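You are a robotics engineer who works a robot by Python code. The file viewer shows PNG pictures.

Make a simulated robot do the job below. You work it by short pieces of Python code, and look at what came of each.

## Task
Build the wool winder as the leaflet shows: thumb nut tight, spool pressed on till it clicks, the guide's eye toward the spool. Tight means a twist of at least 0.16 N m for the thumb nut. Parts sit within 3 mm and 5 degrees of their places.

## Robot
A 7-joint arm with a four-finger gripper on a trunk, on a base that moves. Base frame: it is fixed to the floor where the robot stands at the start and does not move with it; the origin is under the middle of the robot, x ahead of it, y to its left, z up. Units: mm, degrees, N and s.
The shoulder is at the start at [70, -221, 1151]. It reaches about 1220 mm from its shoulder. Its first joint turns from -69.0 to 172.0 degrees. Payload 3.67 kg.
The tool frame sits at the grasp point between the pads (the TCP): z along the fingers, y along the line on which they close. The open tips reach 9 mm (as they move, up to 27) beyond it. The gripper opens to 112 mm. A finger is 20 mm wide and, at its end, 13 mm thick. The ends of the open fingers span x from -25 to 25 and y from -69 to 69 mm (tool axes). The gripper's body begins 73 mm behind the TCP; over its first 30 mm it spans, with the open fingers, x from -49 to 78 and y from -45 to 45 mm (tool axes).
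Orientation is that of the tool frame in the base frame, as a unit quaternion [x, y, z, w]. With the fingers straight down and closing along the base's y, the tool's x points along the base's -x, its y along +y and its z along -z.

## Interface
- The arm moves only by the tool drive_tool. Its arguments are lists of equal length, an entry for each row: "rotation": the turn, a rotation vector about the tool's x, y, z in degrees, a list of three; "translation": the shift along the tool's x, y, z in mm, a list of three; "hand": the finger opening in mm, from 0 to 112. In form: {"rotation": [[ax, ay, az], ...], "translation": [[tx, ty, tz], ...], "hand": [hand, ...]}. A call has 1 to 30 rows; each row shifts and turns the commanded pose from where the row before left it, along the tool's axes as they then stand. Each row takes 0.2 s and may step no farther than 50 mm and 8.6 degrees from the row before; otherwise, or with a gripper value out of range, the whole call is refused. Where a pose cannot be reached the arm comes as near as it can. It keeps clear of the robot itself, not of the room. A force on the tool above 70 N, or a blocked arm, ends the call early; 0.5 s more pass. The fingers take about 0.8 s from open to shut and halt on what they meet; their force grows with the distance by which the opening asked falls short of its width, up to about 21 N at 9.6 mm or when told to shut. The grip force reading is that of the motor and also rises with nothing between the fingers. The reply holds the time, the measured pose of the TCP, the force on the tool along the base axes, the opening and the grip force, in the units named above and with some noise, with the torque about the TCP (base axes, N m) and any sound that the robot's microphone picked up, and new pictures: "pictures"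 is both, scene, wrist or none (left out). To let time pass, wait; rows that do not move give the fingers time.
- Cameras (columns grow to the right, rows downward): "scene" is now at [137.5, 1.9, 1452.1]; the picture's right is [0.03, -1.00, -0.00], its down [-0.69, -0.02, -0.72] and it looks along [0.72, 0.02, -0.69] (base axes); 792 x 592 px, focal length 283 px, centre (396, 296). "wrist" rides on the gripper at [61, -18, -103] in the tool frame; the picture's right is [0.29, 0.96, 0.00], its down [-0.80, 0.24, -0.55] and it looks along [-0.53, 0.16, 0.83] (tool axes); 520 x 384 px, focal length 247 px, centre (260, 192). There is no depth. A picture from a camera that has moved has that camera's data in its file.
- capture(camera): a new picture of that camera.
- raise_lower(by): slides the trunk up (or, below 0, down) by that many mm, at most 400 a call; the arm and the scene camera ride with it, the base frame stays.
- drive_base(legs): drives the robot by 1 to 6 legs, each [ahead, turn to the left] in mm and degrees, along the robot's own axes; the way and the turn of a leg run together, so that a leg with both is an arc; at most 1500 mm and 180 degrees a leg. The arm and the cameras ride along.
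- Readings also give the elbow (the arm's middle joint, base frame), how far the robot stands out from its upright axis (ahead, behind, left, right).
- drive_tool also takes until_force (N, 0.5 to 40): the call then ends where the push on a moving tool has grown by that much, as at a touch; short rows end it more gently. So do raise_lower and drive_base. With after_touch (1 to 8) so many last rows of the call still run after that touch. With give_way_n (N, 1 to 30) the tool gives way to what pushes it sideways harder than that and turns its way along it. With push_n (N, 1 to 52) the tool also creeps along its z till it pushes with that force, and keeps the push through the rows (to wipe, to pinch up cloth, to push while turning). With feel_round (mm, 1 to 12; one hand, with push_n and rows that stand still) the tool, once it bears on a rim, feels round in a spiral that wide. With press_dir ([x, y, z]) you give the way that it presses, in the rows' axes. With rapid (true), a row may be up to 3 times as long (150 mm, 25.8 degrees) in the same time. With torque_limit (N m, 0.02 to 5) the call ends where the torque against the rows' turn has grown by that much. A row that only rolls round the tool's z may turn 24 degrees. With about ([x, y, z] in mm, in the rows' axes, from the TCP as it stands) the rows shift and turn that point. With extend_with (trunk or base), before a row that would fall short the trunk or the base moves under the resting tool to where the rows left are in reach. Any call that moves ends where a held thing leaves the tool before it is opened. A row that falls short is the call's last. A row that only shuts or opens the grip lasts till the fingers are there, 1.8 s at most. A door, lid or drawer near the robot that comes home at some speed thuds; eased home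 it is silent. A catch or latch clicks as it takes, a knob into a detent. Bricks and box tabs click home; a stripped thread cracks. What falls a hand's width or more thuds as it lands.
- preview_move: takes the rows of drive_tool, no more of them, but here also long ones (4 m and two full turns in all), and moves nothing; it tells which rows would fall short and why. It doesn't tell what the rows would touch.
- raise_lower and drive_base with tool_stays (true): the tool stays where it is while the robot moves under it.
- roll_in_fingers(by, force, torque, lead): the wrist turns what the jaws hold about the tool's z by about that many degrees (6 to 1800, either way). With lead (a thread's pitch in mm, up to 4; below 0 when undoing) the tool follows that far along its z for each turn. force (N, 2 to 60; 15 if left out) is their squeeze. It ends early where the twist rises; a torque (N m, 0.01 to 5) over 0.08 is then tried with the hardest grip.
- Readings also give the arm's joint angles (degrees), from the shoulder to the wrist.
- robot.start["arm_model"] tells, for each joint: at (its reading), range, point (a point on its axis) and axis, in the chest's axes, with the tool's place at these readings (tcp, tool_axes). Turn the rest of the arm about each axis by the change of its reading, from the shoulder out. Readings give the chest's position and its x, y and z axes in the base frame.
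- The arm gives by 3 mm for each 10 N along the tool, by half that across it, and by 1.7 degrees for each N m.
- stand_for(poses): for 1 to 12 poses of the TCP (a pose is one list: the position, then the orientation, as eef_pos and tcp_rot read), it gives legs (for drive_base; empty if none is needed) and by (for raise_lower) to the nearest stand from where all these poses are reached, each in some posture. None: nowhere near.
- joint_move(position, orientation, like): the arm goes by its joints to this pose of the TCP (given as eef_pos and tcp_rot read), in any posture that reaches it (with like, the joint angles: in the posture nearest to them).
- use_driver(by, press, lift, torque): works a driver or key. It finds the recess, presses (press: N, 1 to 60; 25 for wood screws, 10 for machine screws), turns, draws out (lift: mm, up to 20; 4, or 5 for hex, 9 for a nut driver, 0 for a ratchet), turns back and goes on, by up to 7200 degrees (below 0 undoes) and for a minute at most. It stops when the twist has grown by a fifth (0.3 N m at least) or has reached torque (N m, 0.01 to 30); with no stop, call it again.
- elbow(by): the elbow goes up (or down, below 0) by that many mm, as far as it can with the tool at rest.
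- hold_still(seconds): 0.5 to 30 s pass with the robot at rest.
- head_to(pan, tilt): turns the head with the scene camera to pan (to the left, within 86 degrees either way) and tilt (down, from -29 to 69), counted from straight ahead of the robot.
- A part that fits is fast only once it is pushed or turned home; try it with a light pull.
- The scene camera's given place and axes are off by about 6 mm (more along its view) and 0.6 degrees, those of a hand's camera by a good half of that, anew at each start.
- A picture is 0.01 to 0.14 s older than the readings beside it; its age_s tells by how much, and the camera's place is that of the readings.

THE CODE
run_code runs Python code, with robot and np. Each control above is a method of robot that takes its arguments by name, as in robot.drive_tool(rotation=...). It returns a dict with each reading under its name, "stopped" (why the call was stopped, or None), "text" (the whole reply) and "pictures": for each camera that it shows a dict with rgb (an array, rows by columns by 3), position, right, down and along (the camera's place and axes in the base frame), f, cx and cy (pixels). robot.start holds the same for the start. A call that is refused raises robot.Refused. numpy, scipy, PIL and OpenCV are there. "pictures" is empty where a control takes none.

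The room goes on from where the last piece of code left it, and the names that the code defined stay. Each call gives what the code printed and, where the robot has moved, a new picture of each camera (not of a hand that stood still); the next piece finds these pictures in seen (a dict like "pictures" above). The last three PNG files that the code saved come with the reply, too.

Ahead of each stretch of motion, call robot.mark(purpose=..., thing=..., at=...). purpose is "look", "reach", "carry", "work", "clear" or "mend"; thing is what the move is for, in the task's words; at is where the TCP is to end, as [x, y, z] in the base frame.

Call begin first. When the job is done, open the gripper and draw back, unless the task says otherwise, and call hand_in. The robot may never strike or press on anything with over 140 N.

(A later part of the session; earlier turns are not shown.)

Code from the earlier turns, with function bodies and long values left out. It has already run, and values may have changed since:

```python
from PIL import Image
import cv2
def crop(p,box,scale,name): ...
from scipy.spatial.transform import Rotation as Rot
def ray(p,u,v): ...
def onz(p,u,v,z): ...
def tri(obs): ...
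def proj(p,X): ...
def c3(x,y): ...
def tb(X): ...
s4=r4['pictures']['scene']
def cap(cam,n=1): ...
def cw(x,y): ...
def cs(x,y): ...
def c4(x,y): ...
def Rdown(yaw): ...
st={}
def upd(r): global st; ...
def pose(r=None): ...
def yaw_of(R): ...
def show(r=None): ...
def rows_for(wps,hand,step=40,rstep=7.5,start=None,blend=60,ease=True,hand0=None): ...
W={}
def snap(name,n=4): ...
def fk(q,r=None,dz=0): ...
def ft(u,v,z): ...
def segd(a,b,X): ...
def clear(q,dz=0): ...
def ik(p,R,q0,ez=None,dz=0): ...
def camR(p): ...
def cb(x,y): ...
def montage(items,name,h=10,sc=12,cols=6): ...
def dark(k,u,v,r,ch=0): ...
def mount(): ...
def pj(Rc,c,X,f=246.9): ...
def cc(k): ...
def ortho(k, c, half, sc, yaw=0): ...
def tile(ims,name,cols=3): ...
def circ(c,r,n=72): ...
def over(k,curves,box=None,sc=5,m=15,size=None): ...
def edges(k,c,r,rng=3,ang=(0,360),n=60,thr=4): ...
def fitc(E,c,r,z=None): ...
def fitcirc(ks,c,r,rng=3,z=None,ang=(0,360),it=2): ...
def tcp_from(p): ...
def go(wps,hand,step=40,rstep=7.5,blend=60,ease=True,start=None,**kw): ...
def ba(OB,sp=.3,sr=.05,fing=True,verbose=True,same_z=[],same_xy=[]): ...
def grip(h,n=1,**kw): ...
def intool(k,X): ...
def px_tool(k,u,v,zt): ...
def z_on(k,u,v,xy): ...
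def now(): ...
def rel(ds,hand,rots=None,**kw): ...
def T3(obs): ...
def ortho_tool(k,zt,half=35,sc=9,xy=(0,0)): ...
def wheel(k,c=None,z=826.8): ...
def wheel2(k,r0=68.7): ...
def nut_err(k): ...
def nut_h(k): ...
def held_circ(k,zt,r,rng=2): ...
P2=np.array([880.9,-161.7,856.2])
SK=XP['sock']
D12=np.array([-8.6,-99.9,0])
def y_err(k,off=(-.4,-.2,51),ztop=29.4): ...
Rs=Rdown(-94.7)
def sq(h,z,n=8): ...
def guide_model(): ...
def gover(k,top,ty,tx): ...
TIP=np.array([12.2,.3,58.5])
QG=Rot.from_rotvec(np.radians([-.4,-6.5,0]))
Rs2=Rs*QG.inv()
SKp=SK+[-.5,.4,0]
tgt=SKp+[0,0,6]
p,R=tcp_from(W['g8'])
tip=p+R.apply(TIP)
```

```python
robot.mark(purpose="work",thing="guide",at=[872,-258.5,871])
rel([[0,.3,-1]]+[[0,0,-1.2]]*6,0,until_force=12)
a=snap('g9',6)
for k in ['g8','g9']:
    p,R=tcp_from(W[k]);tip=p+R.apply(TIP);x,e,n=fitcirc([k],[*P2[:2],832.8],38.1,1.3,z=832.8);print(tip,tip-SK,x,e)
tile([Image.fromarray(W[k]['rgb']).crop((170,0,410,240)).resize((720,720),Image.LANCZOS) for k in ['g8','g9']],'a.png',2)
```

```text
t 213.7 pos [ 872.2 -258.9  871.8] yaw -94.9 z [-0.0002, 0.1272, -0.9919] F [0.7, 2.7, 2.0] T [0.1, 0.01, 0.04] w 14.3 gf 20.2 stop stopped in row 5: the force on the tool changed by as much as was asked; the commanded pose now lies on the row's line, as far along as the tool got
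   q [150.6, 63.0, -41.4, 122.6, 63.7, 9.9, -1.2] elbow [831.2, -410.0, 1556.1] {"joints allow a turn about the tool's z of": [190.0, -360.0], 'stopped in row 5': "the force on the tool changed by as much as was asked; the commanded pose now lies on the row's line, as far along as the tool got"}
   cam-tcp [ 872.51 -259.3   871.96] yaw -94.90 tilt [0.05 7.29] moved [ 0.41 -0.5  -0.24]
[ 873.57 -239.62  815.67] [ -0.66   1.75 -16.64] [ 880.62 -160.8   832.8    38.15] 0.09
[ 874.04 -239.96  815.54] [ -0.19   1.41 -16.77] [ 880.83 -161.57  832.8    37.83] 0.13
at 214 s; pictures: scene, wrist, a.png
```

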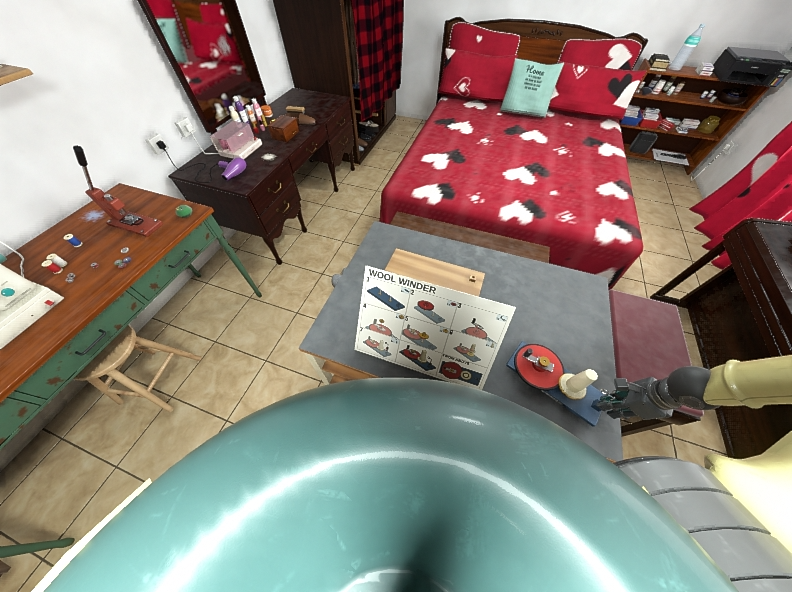

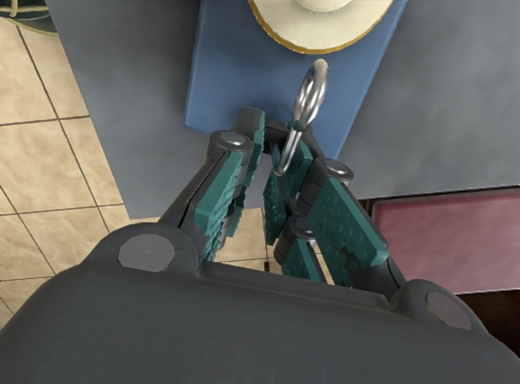

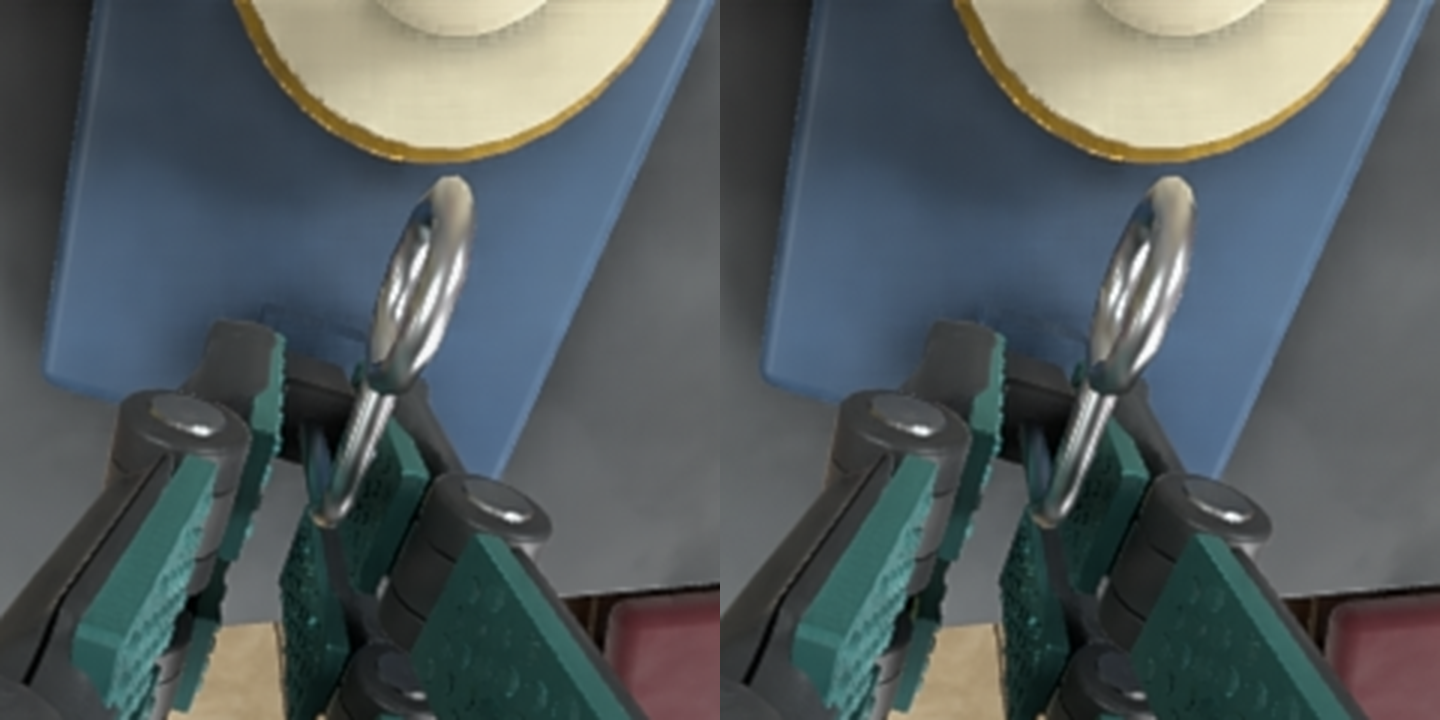

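```python
robot.mark(purpose="clear",thing="guide",at=[868,-258,985])
grip(34)
a=snap('g10',6)
p,R=now()
go([(p+[0,-2,85],Rs2),([866,-256,990],Rdown(-88))],34,step=30,blend=20)
a=snap('g11',6)
tile([Image.fromarray(W[k]['rgb']).crop((170,0,410,240)).resize((720,720),Image.LANCZOS) for k in ['g10','g11']],'a.png',2)
sc=cap('scene',6);W['sc']=sc
# leaflet's top view, rectified
src=np.float32([[250+147/4,200+331/4],[250+764/4,200+336/4],[250+735/4,200+688/4],[250+208/4,200+685/4]])-.5
Hm=cv2.getPerspectiveTransform(src,np.float32([[0,0],[1230,0],[1230,900],[0,900]]))
lf=Image.fromarray(cv2.warpPerspective(s4['rgb'],Hm,(1230,900),flags=cv2.INTER_CUBIC)).crop((410,600,1230,900))
tile([ortho('s12',wheel2('s12')+[0,0,20],80,5,85.3),lf],'b.png',1)
```

```text
t 214.2 pos [ 872.8 -260.3  870.2] yaw -94.8 z [0.0079, 0.1211, -0.9926] F [0.0, -0.5, -0.1] T [-0.03, 0.0, -0.05] w 33.8 gf 0.2 stop None
   q [151.7, 63.6, -41.9, 122.7, 62.7, 11.0, -0.7] elbow [829.0, -414.0, 1552.4] {'mean force': [0.03, 0.85, 1.02], "joints allow a turn about the tool's z of": [190.0, -360.0]}
t 215.9 pos [ 867.8 -255.4  989.3] yaw -88.1 z [-0.0027, -0.0057, -1.0] F [0.5, -0.5, -0.4] T [-0.01, -0.03, 0.0] w 33.8 gf 0.1 stop None
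   q [148.8, 40.7, -43.7, 131.7, 67.6, 3.3, -0.4] elbow [835.4, -260.7, 1692.4] {"joints allow a turn about the tool's z of": [190.0, -330.0]}
   cam-tcp [ 868.14 -255.06  988.87] yaw -88.05 tilt [-0.14 -0.36] err [ 2.14  0.94 -1.13]
at 216 s; pictures: scene, wrist, a.png, b.png
```

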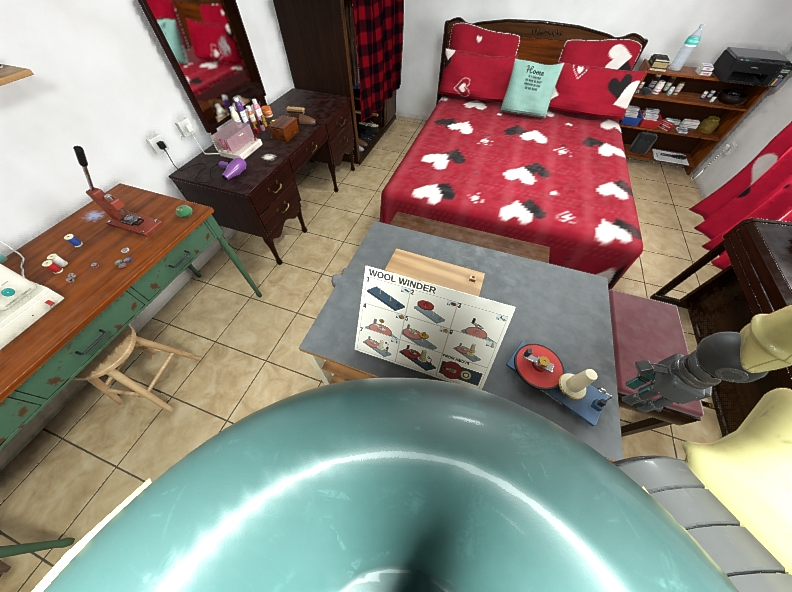

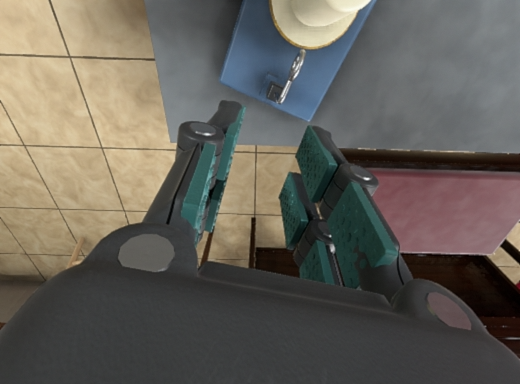

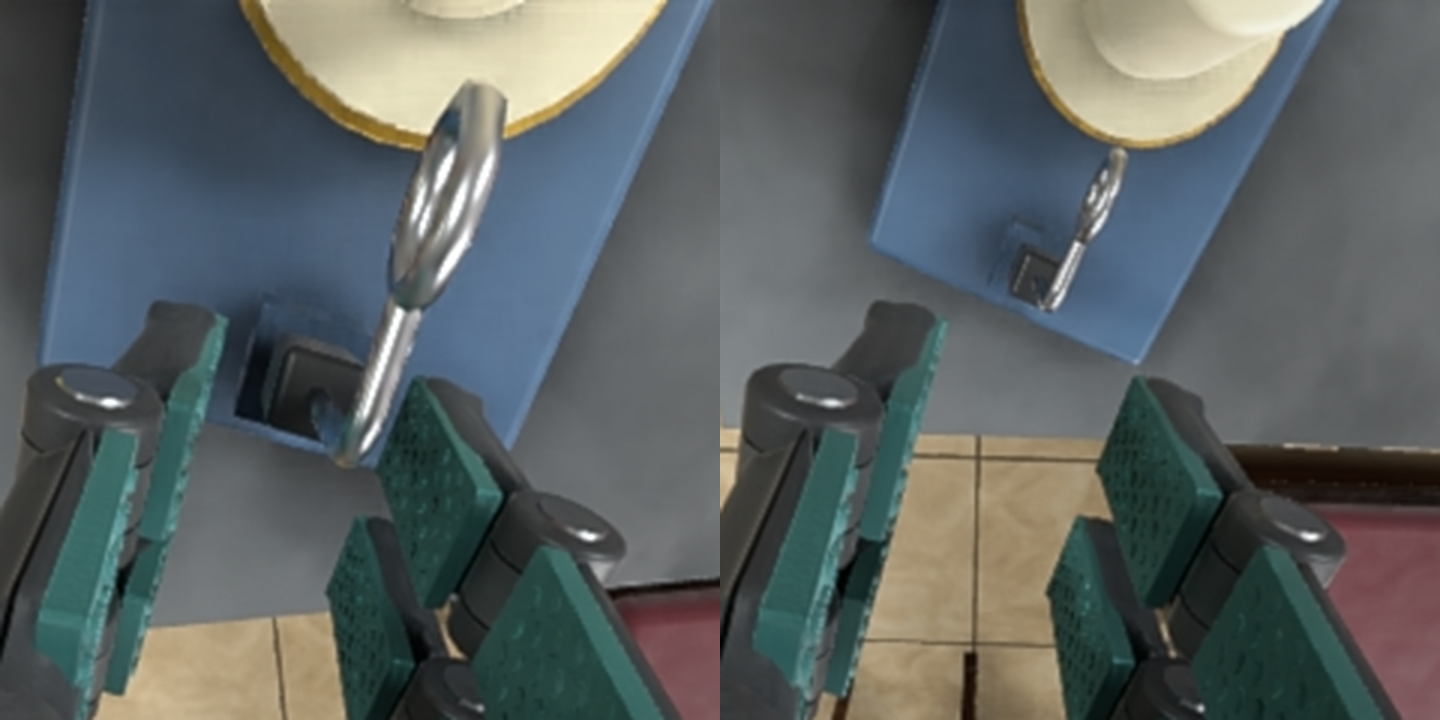

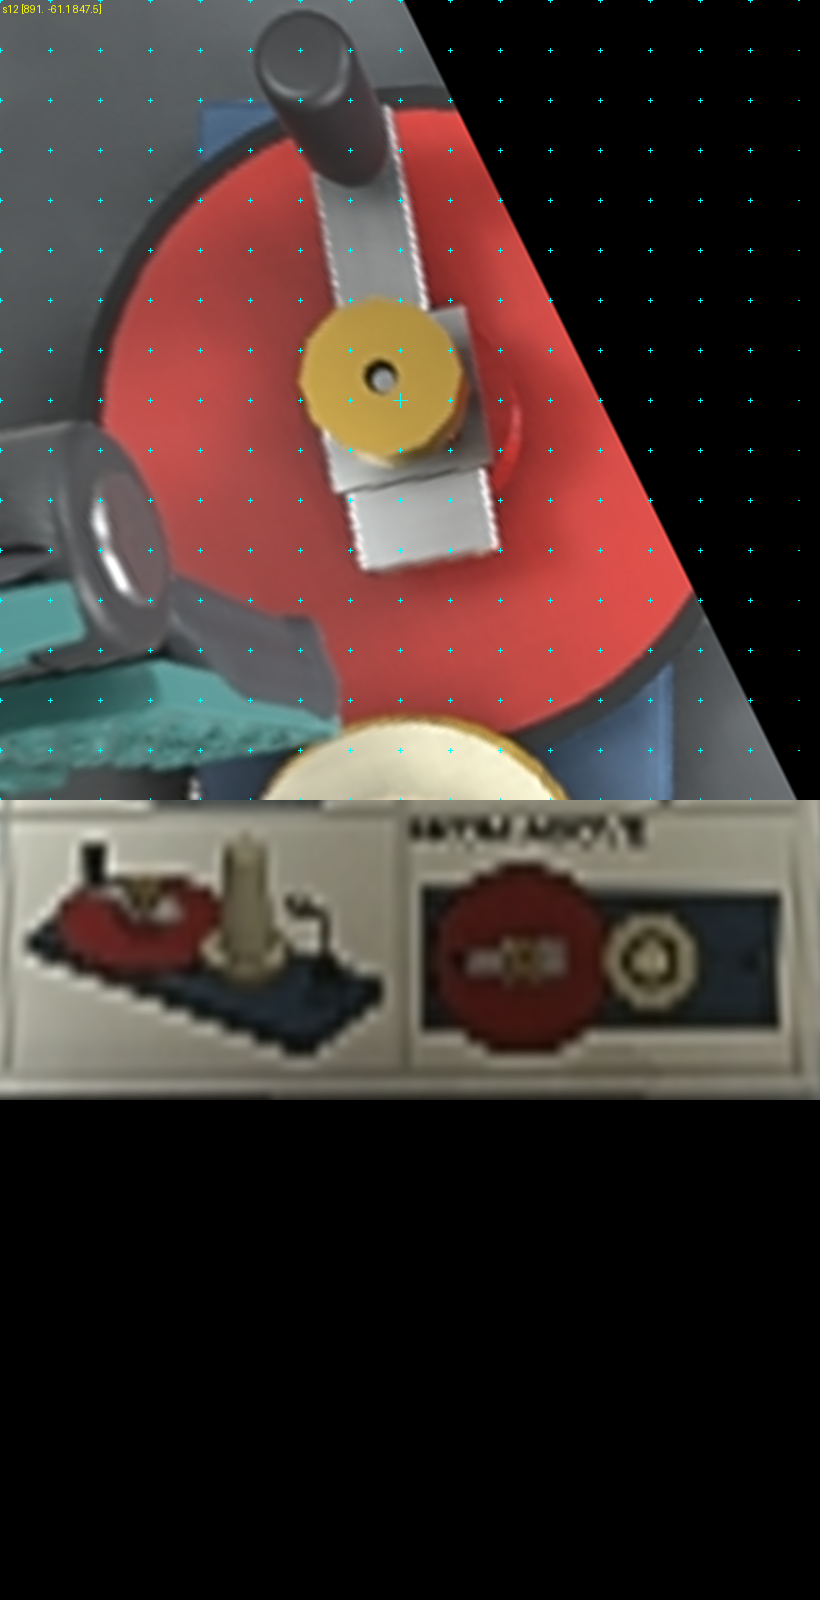

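```python
PW=np.array([889.4,-61.2]);K0=PW+50*np.array([np.cos(np.radians(95.8)),np.sin(np.radians(95.8))])
robot.mark(purpose="mend",thing="crank",at=[K0[0],K0[1],898])
go([([862,-130,990],Rdown(-42))],32,step=40)
a=snap('f1',8)
go([([880,-35,975],Rdown(-8)),([K0[0],K0[1],925],Rdown(0))],32,step=35,blend=40)
print(clear(st['joint angles']))
b=snap('f2',8)
crop(a,(60,0,420,240),3.6,'a.png');crop(b,(0,0,400,260),3.4,'b.png')
```

```text
t 218.2 pos [ 861.4 -128.1  990.4] yaw -42.2 z [0.0019, -0.0007, -1.0] F [0.1, 0.3, -0.2] T [0.01, -0.01, 0.03] w 31.1 gf 0.0 stop None
   q [141.9, 34.4, -27.3, 136.0, 50.7, 8.4, -14.8] elbow [860.9, -181.4, 1691.3] {"joints allow a turn about the tool's z of": [220.0, -300.0]}
   cam-tcp [ 860.87 -129.21  991.28] yaw -42.25 tilt [0.08 0.03] err [-1.13  0.79  1.28]
t 220.3 pos [883.7 -12.  923.4] yaw 0.2 z [-0.006, -0.004, -1.0] F [0.2, 0.0, 0.2] T [-0.01, 0.02, 0.02] w 31.1 gf 0.1 stop None
   q [125.3, 24.2, -11.3, 128.1, 36.5, 7.2, -26.9] elbow [904.8, -40.8, 1627.2] {"joints allow a turn about the tool's z of": [260.0, -280.0]}
   cam-tcp [884.55 -11.42 924.29] yaw 0.23 tilt [-0.39 -0.16] err [ 0.2   0.03 -0.71]
[499, 424, 129, 103]
at 220 s; pictures: scene, wrist, a.png, b.png
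```

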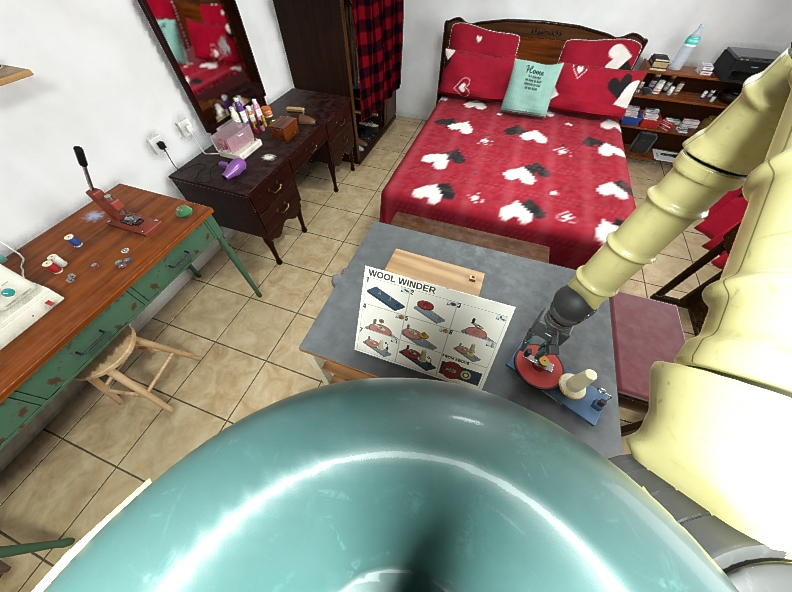

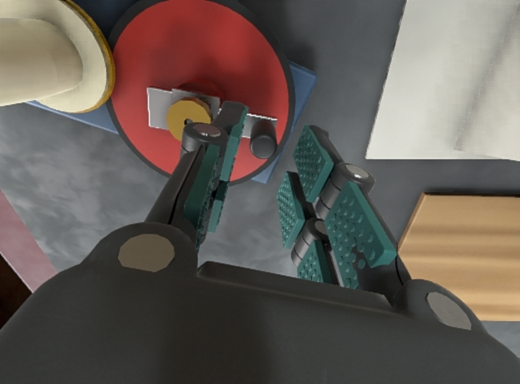

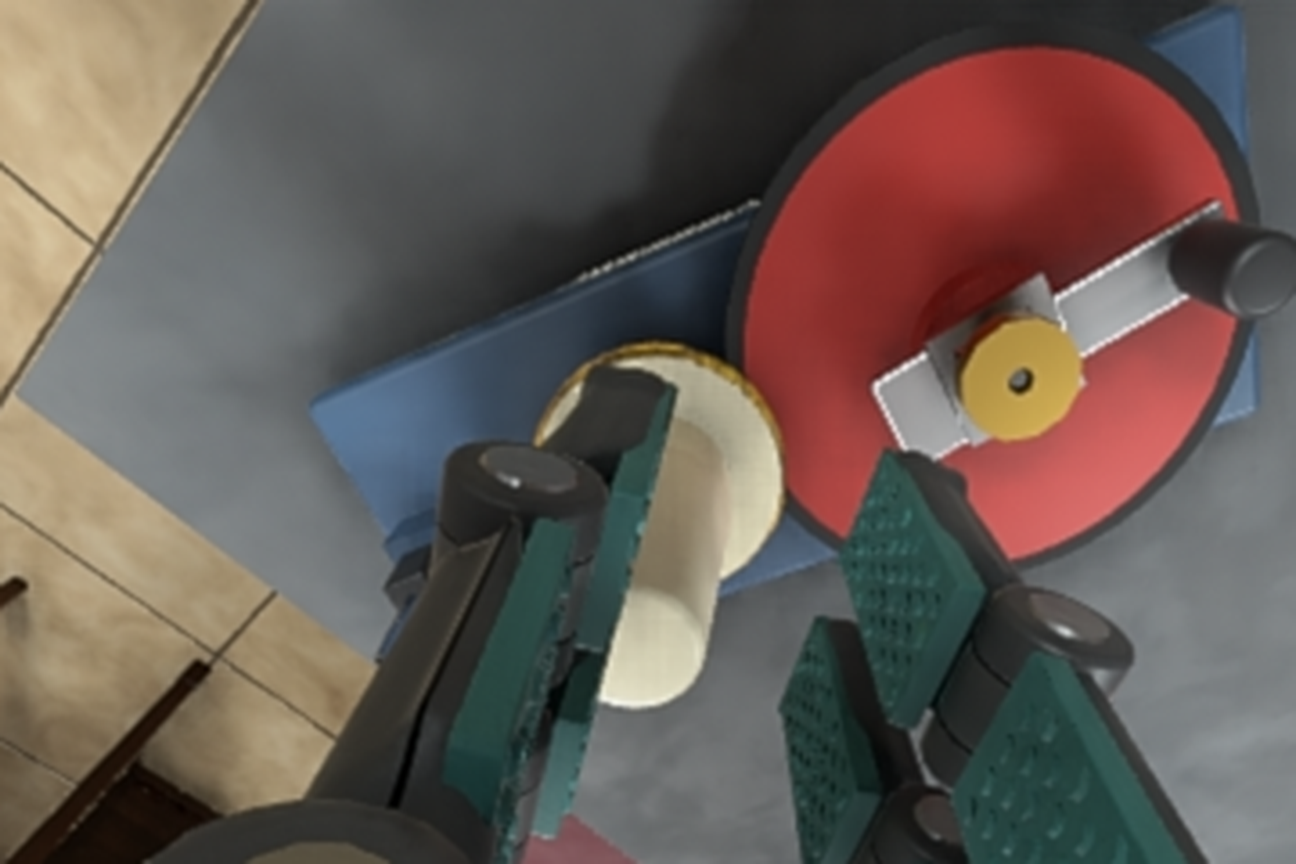

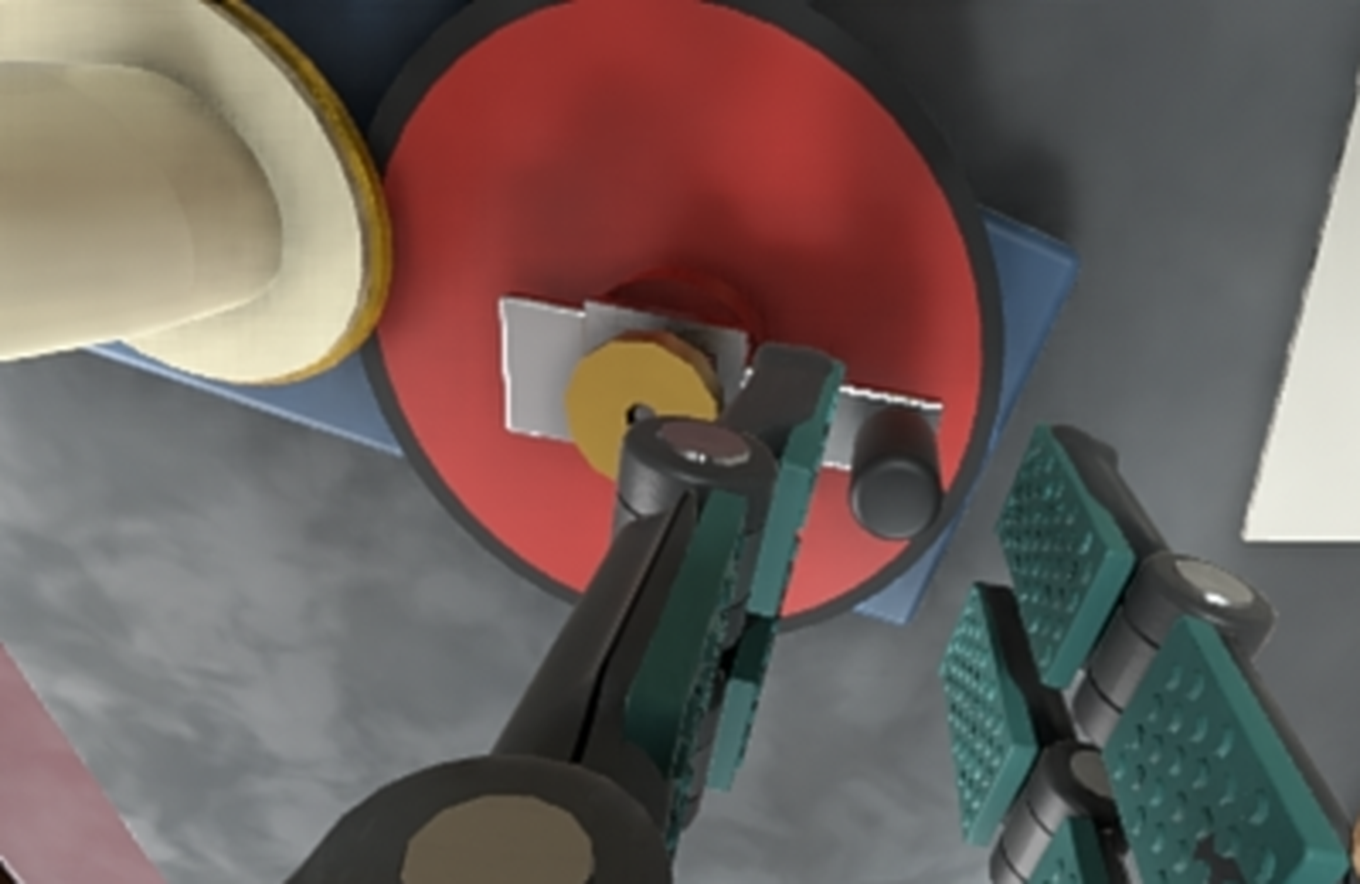

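```python
x,e,n=fitcirc(['f2'],[*K0,879],8,2,z=879);wc=wheel2('f2');print(x,e,wc,intool('f2',x[:3]))
r=rel([[0,0,-13],[0,0,-12]],31,until_force=4)
if not r['stopped']:
    grip(10)
    snap('f3',3)
    rel([[3,.25,0],[3,0,0],[2.6,-.2,0]],10,until_force=4)
    a=snap('f4',6)
    tile([ortho(k,wheel2(k)+[0,0,20],80,4.4,85.3) for k in ['f2','f3','f4']],'a.png',2)
wc=wheel2('f2');c=wc+D12
over('f2',[circ(c+[0,0,6],38,200),circ(c+[0,0,9],36,200),circ(c+[0,0,11],36,200)],box=(40,0,140,120),sc=9).save('b.png')
```

```text
[884.98 -10.97 879.     8.18] 0.27 [888.76 -61.13 827.46] [-0.47  0.34 45.58]
t 221.8 pos [884.4 -11.  899.1] yaw 0.3 z [-0.006, -0.004, -1.0] F [0.0, 0.3, -0.3] T [-0.01, 0.0, 0.01] w 31.1 gf 0.0 stop None
   q [122.4, 26.0, -9.6, 126.7, 35.6, 9.2, -26.8] elbow [919.5, -49.3, 1600.6] {"joints allow a turn about the tool's z of": [260.0, -280.0]}
   cam-tcp [884.5  -10.86 900.4 ] yaw 0.29 tilt [-0.35 -0.2 ] moved [ -0.05   0.56 -23.89]
t 222.3 pos [884.6 -10.9 899.2] yaw 0.3 z [-0.006, -0.002, -1.0] F [0.8, -0.6, -0.4] T [-0.01, -0.05, 0.0] w 14.5 gf 8.6 stop None
   q [122.4, 26.0, -9.6, 126.6, 35.6, 9.1, -26.7] elbow [919.5, -49.3, 1600.6] {'mean force': [-0.12, -0.1, 0.2], "joints allow a turn about the tool's z of": [260.0, -280.0]}
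t 223.4 pos [891.5 -12.  899.9] yaw 0.2 z [-0.008, -0.004, -1.0] F [-0.5, 0.1, 0.5] T [-0.03, 0.08, -0.02] w 15.0 gf 9.1 stop None
   q [122.3, 25.4, -10.1, 125.7, 35.9, 7.8, -26.7] elbow [918.2, -45.9, 1602.2] {"joints allow a turn about the tool's z of": [260.0, -280.0]}
   cam-tcp [891.6  -11.06 900.3 ] yaw 0.13 tilt [-0.51 -0.17] moved [ 6.94 -0.35 -0.19]
at 223 s; pictures: scene, wrist, a.png, b.png
```

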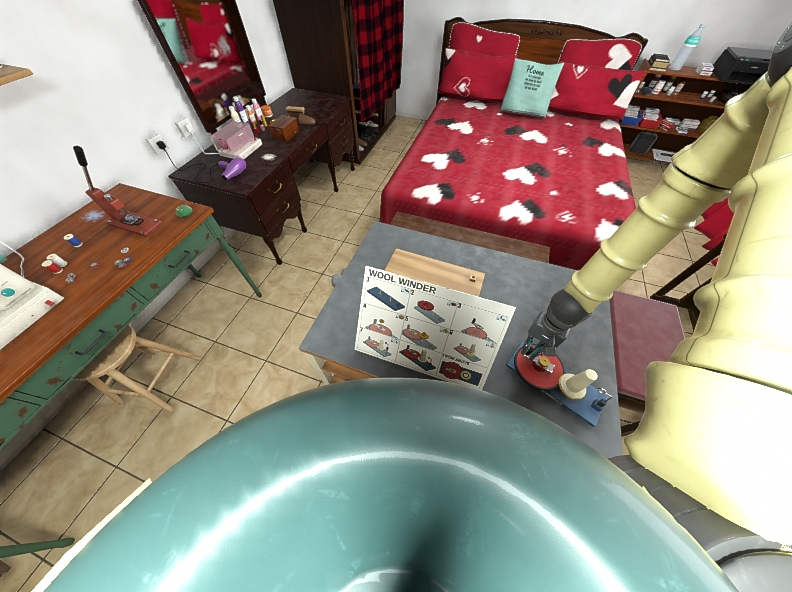

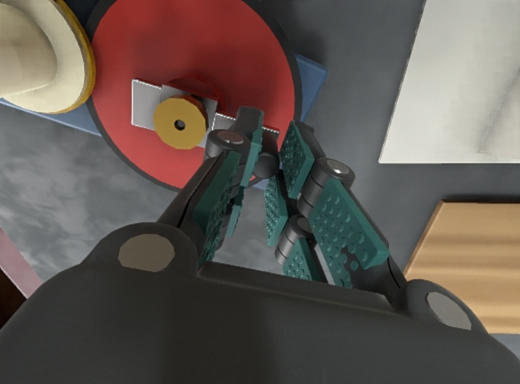

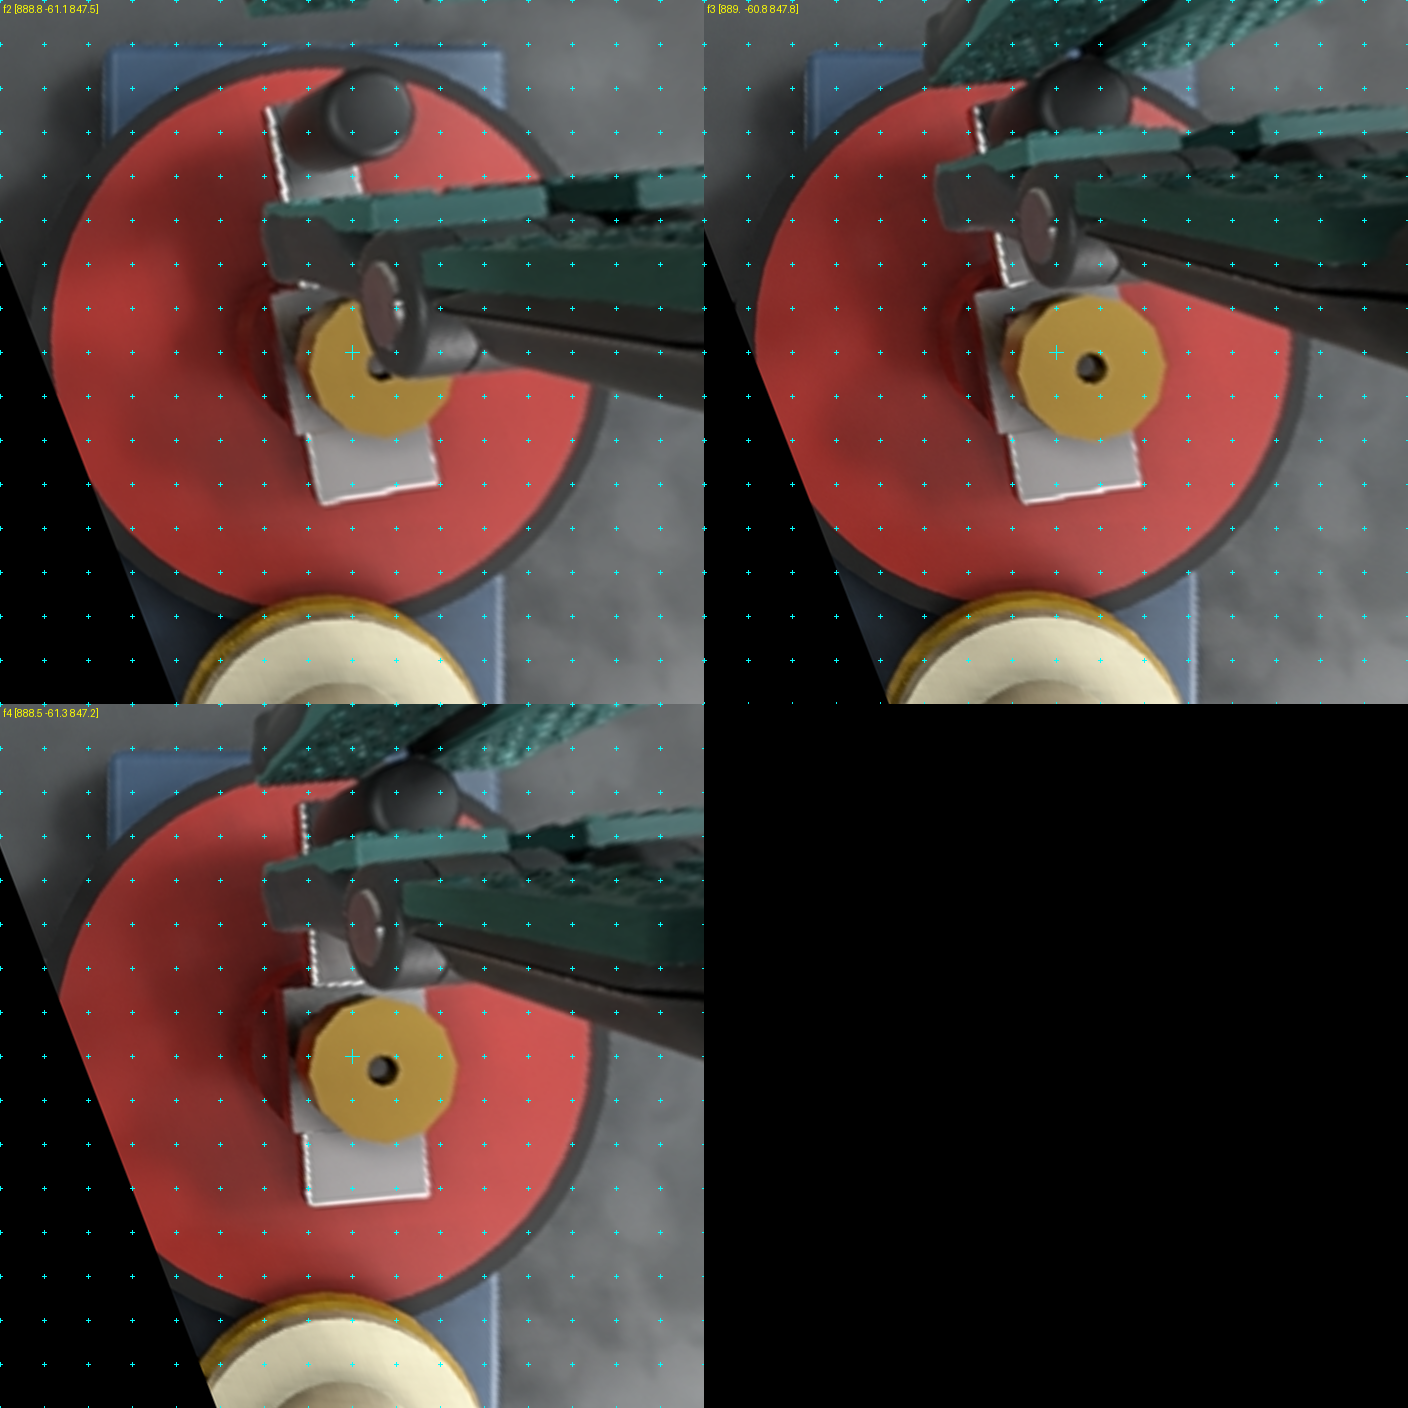

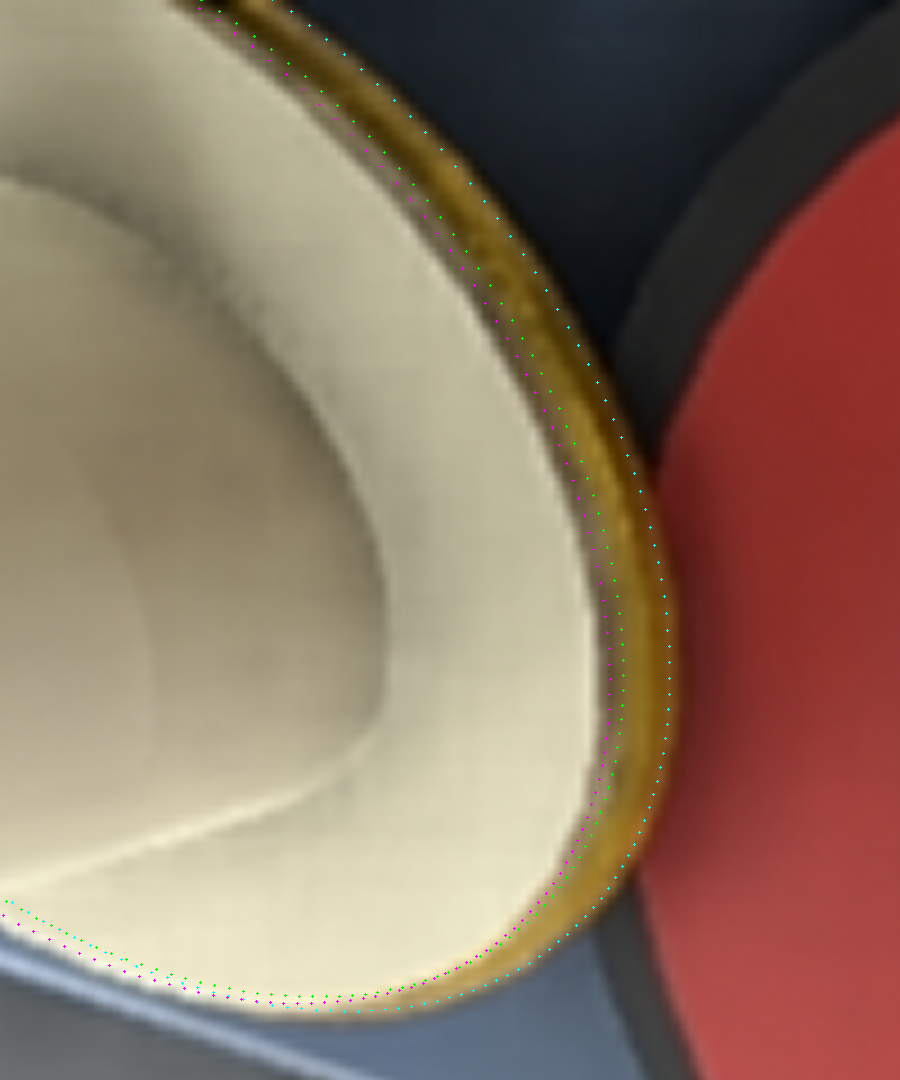

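```python
rel([[1.6,-.1,0],[1.6,-.1,0]],10,until_force=4)
robot.mark(purpose="clear",thing="crank",at=[800,-190,1060])
grip(34)
rel([[0,0,14],[0,-2,30],[-2,-8,22]],[34,50,70])
a=snap('f5',6)
go([([850,-90,1020],Rdown(-3)),([800,-190,1040],Rdown(-5))],112,step=35,blend=50)
b=snap('f6',8)
tile([ortho(k,wheel2(k)+[0,0,20],80,4.4,85.3) for k in ['f5','f6']],'a.png',2)
crop(b,(150,50,430,260),5,'b.png')
```

```text
t 224.2 pos [894.4 -11.1 898.9] yaw 0.2 z [-0.008, -0.002, -1.0] F [-1.2, 1.2, 1.1] T [0.01, 0.05, -0.08] w 15.0 gf 9.0 stop None
   q [122.3, 25.4, -10.2, 125.4, 35.8, 7.4, -26.7] elbow [920.6, -41.8, 1602.9] {"joints allow a turn about the tool's z of": [260.0, -280.0]}
   cam-tcp [895.3  -11.27 900.34] yaw 0.15 tilt [-0.42 -0.06] moved [ 3.69 -0.21  0.05]
t 224.8 pos [895.1 -11.7 899.4] yaw 0.2 z [-0.01, -0.002, -0.9999] F [0.1, -0.8, -0.1] T [-0.04, 0.01, -0.02] w 34.4 gf 0.2 stop None
   q [122.2, 25.4, -10.3, 125.3, 35.8, 7.4, -26.7] elbow [920.6, -41.8, 1602.9] {'mean force': [-0.38, 0.42, 0.67], "joints allow a turn about the tool's z of": [260.0, -280.0]}
t 225.9 pos [893.1 -21.4 967.1] yaw 0.1 z [-0.006, -0.0, -1.0] F [-0.6, 0.0, -0.2] T [-0.02, 0.04, -0.01] w 69.6 gf 0.1 stop None
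   q [130.8, 21.6, -15.6, 129.8, 35.8, 2.5, -26.4] elbow [882.9, -37.8, 1670.1] {"joints allow a turn about the tool's z of": [260.0, -270.0]}
   cam-tcp [892.56 -21.66 966.6 ] yaw 0.05 tilt [-0.46  0.08] moved [ -2.31 -10.3   67.73]
t 227.8 pos [ 800.7 -190.2 1040. ] yaw -4.8 z [-0.002, 0.0001, -1.0] F [-0.1, 0.1, 0.1] T [0.02, -0.02, -0.03] w 111.7 gf 0.0 stop None
   q [152.3, 33.2, -41.5, 143.7, 29.3, 6.6, -39.5] elbow [807.4, -218.3, 1742.3] {"joints allow a turn about the tool's z of": [260.0, -250.0]}
   cam-tcp [ 801.2  -189.66 1038.95] yaw -4.87 tilt [-0.18 -0.03] err [ 1.2   0.34 -1.05]
at 228 s; pictures: scene, wrist, a.png, b.png
```

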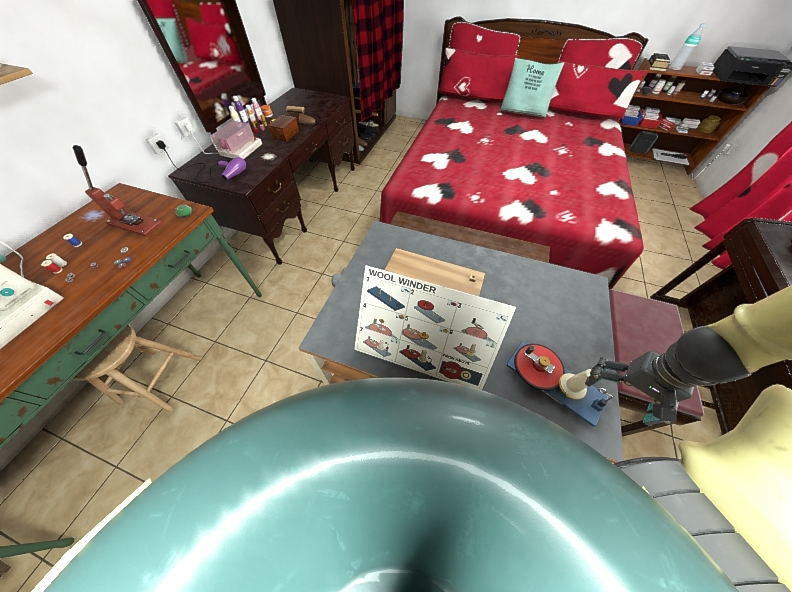

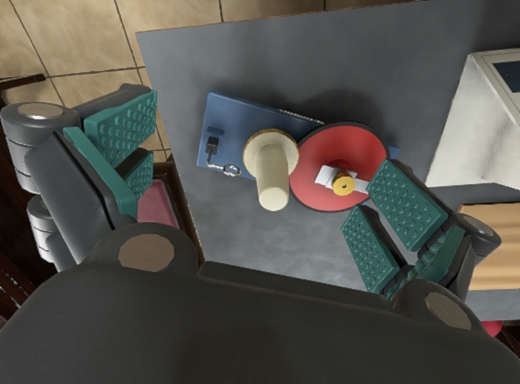

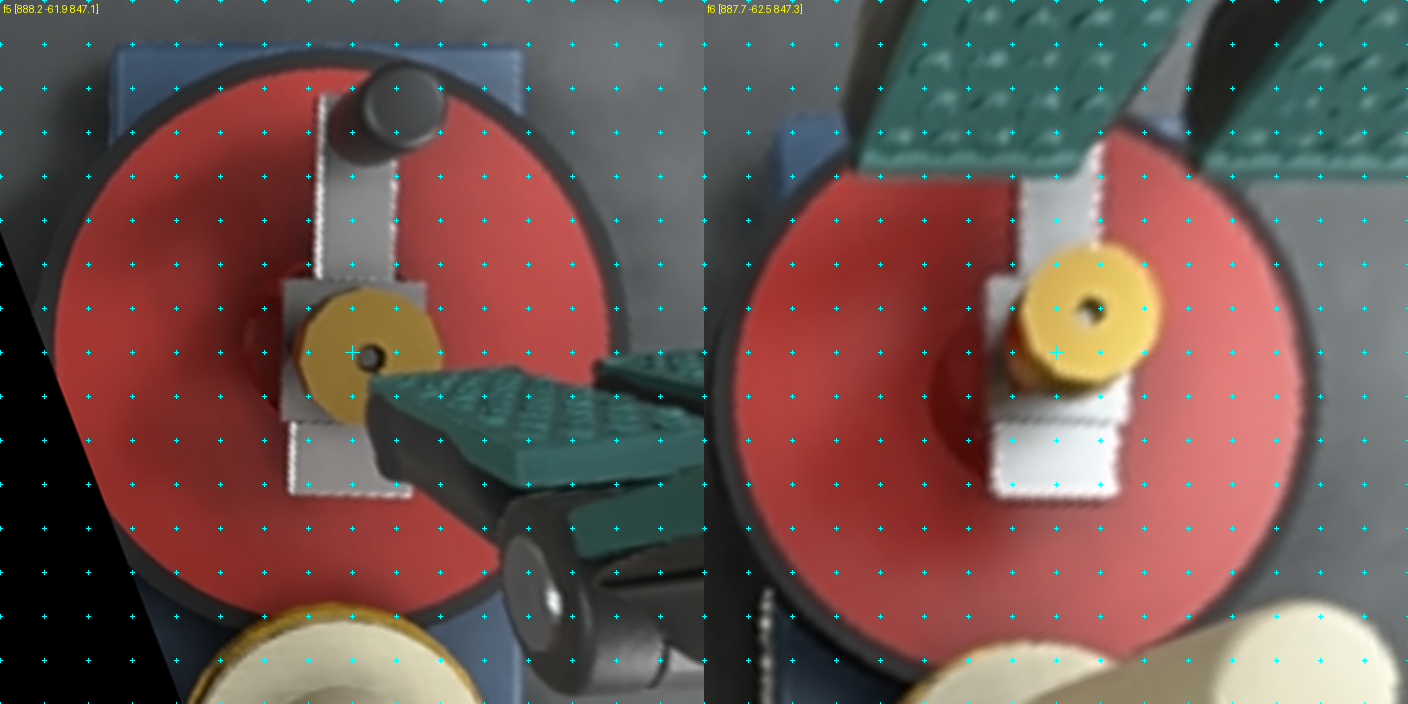

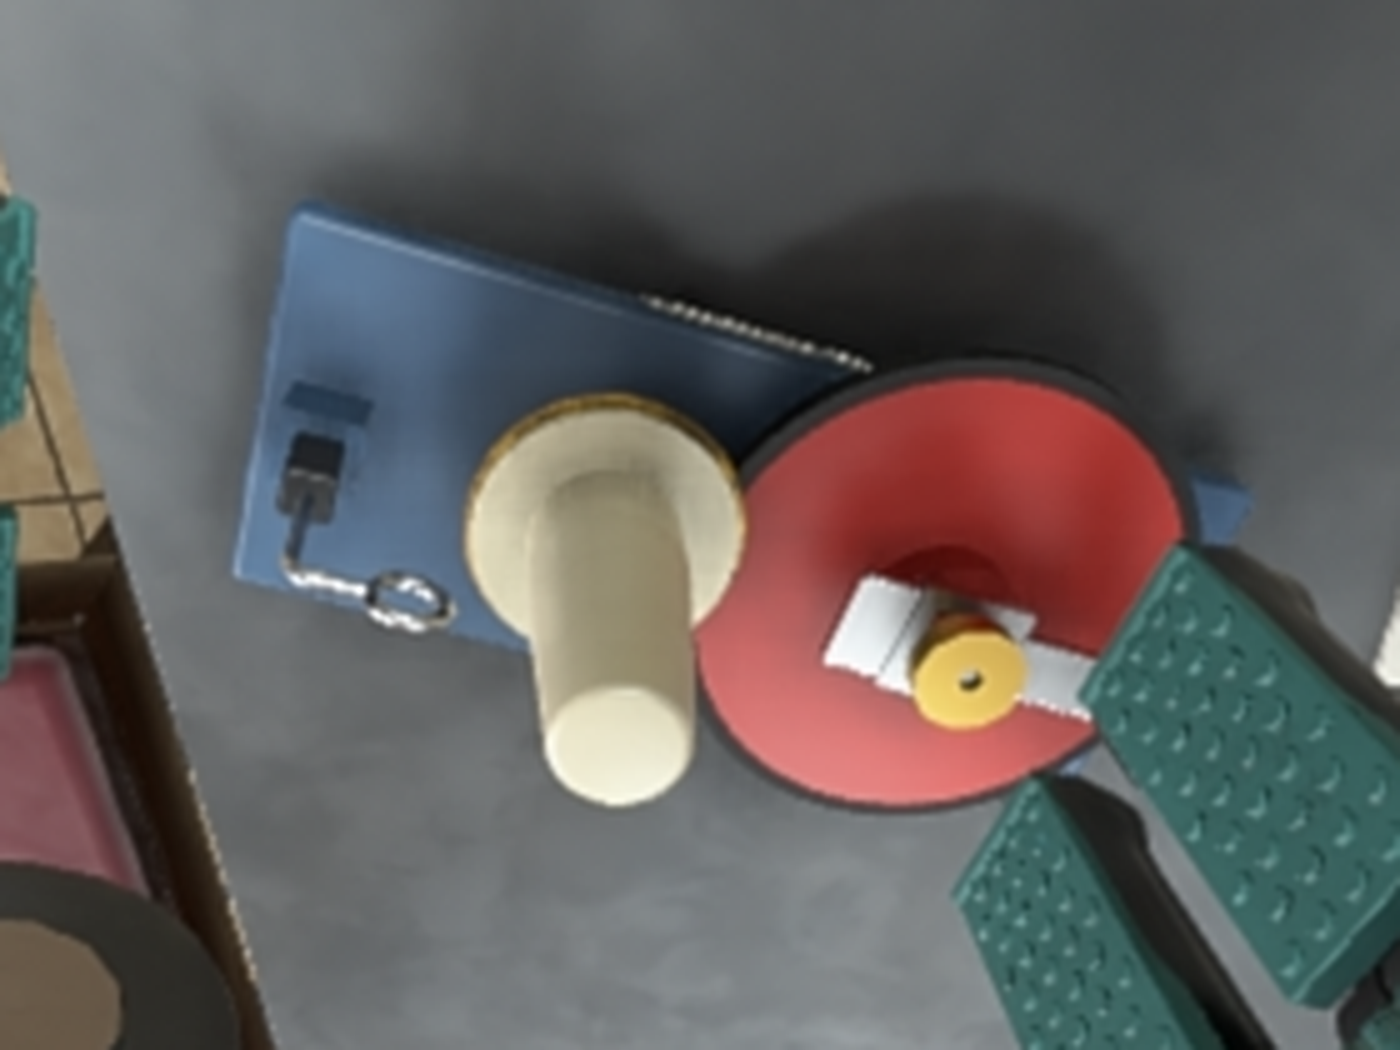

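```python
def f6(x,y): return ('f6',150+x/5,50+y/5)
def g10(x,y): return ('g10',170+x/3,y/3)
def g11(x,y): return ('g11',170+(x-720)/3,y/3)
top,e1=T3([f6(307,497),g10(318,398),g11(1038,278)]);bend,e2=T3([f6(293,572),g10(347,450),g11(1050,303)]);eye,e3=T3([f6(410,603),g10(450,200),g11(1102,195)])
print(top,e1,bend,e2,eye,e3);print('top-socket',top-SK,'bend-socket',bend-SK,'eye heading',np.degrees(np.arctan2(*(eye-bend)[[1,0]])))
print('lean',np.degrees(np.arctan2(np.linalg.norm((top-SK)[:2]),top[2]-823)))
ax=np.array([[SK[0],SK[1],z] for z in np.arange(832,901,4)])
Q=Rot.from_euler('z',85.3,degrees=True)
tile([over(k,[ax,SK+Q.apply(sq(11.2,0)),SK+Q.apply(sq(6.3,32))],size=650,m=25) for k in ['f6','g11']],'a.png',2)
```

```text
[ 874.4  -238.86  855.29] [0.4, 0.1, 0.3] [ 874.27 -235.67  894.73] [0.1, 0.6, 0.5] [ 877.62 -208.95  893.81] [0.4, 0.6, 0.3]
top-socket [ 0.17  2.5  22.97] bend-socket [ 0.04  5.69 62.41] eye heading 82.8482148050356
lean 4.446312388649992
at 228 s; pictures: a.png
```

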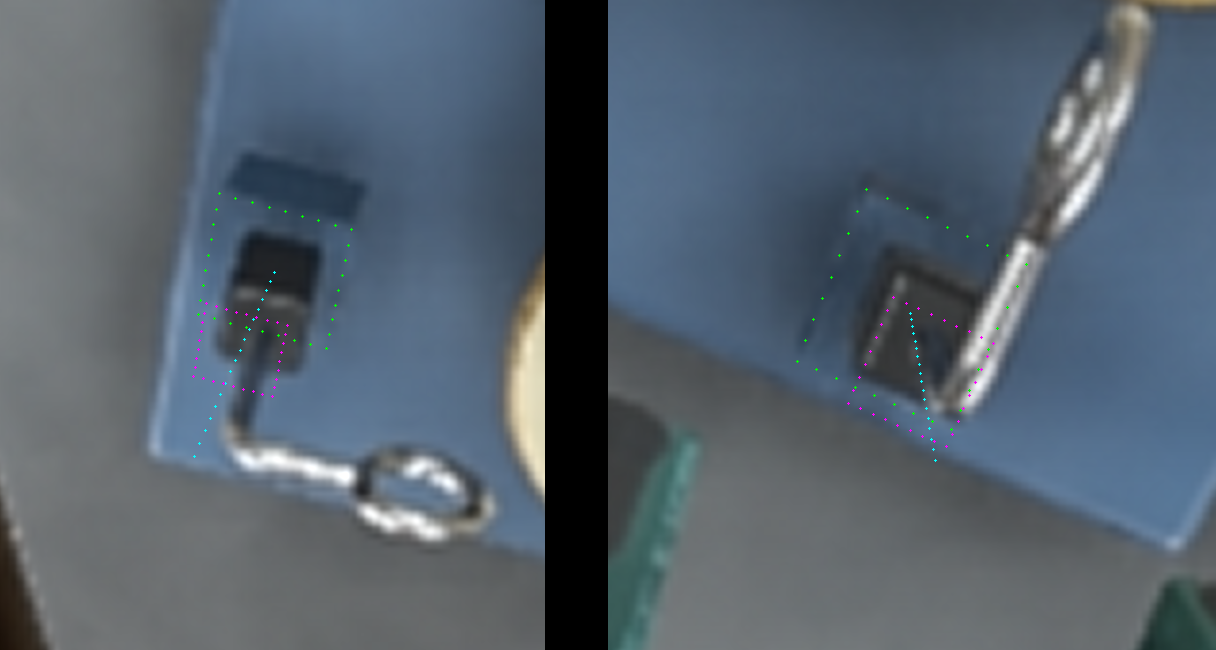

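```python
def enh(k,box,sc,g=.6):
    I=Image.fromarray(W[k]['rgb']).transform((int((box[2]-box[0])*sc),int((box[3]-box[1])*sc)),Image.AFFINE,(1/sc,0,box[0],0,1/sc,box[1]),Image.BICUBIC)
    A=np.array(I).astype(float);A=np.clip((A-15)/150,0,1)**g*255;return Image.fromarray(A.astype(np.uint8))
tile([enh('g10',(235,15,355,175),6),enh('g9',(235,45,355,205),6)],'a.png',2)
tile([enh('f6',(195,115,255,185),12),enh('g11',(255,45,315,115),12)],'b.png',2)
tile([enh('f1',(155,130,195,190),12),enh('g2',(240,55,350,190),5.5)],'c.png',2)
for k in ['g9','g10']: print(tcp_from(W[k])[0])
```

```text
[ 872.62 -259.44  872.02]
[ 872.57 -261.02  870.6 ]
at 228 s; pictures: a.png, b.png, c.png
```

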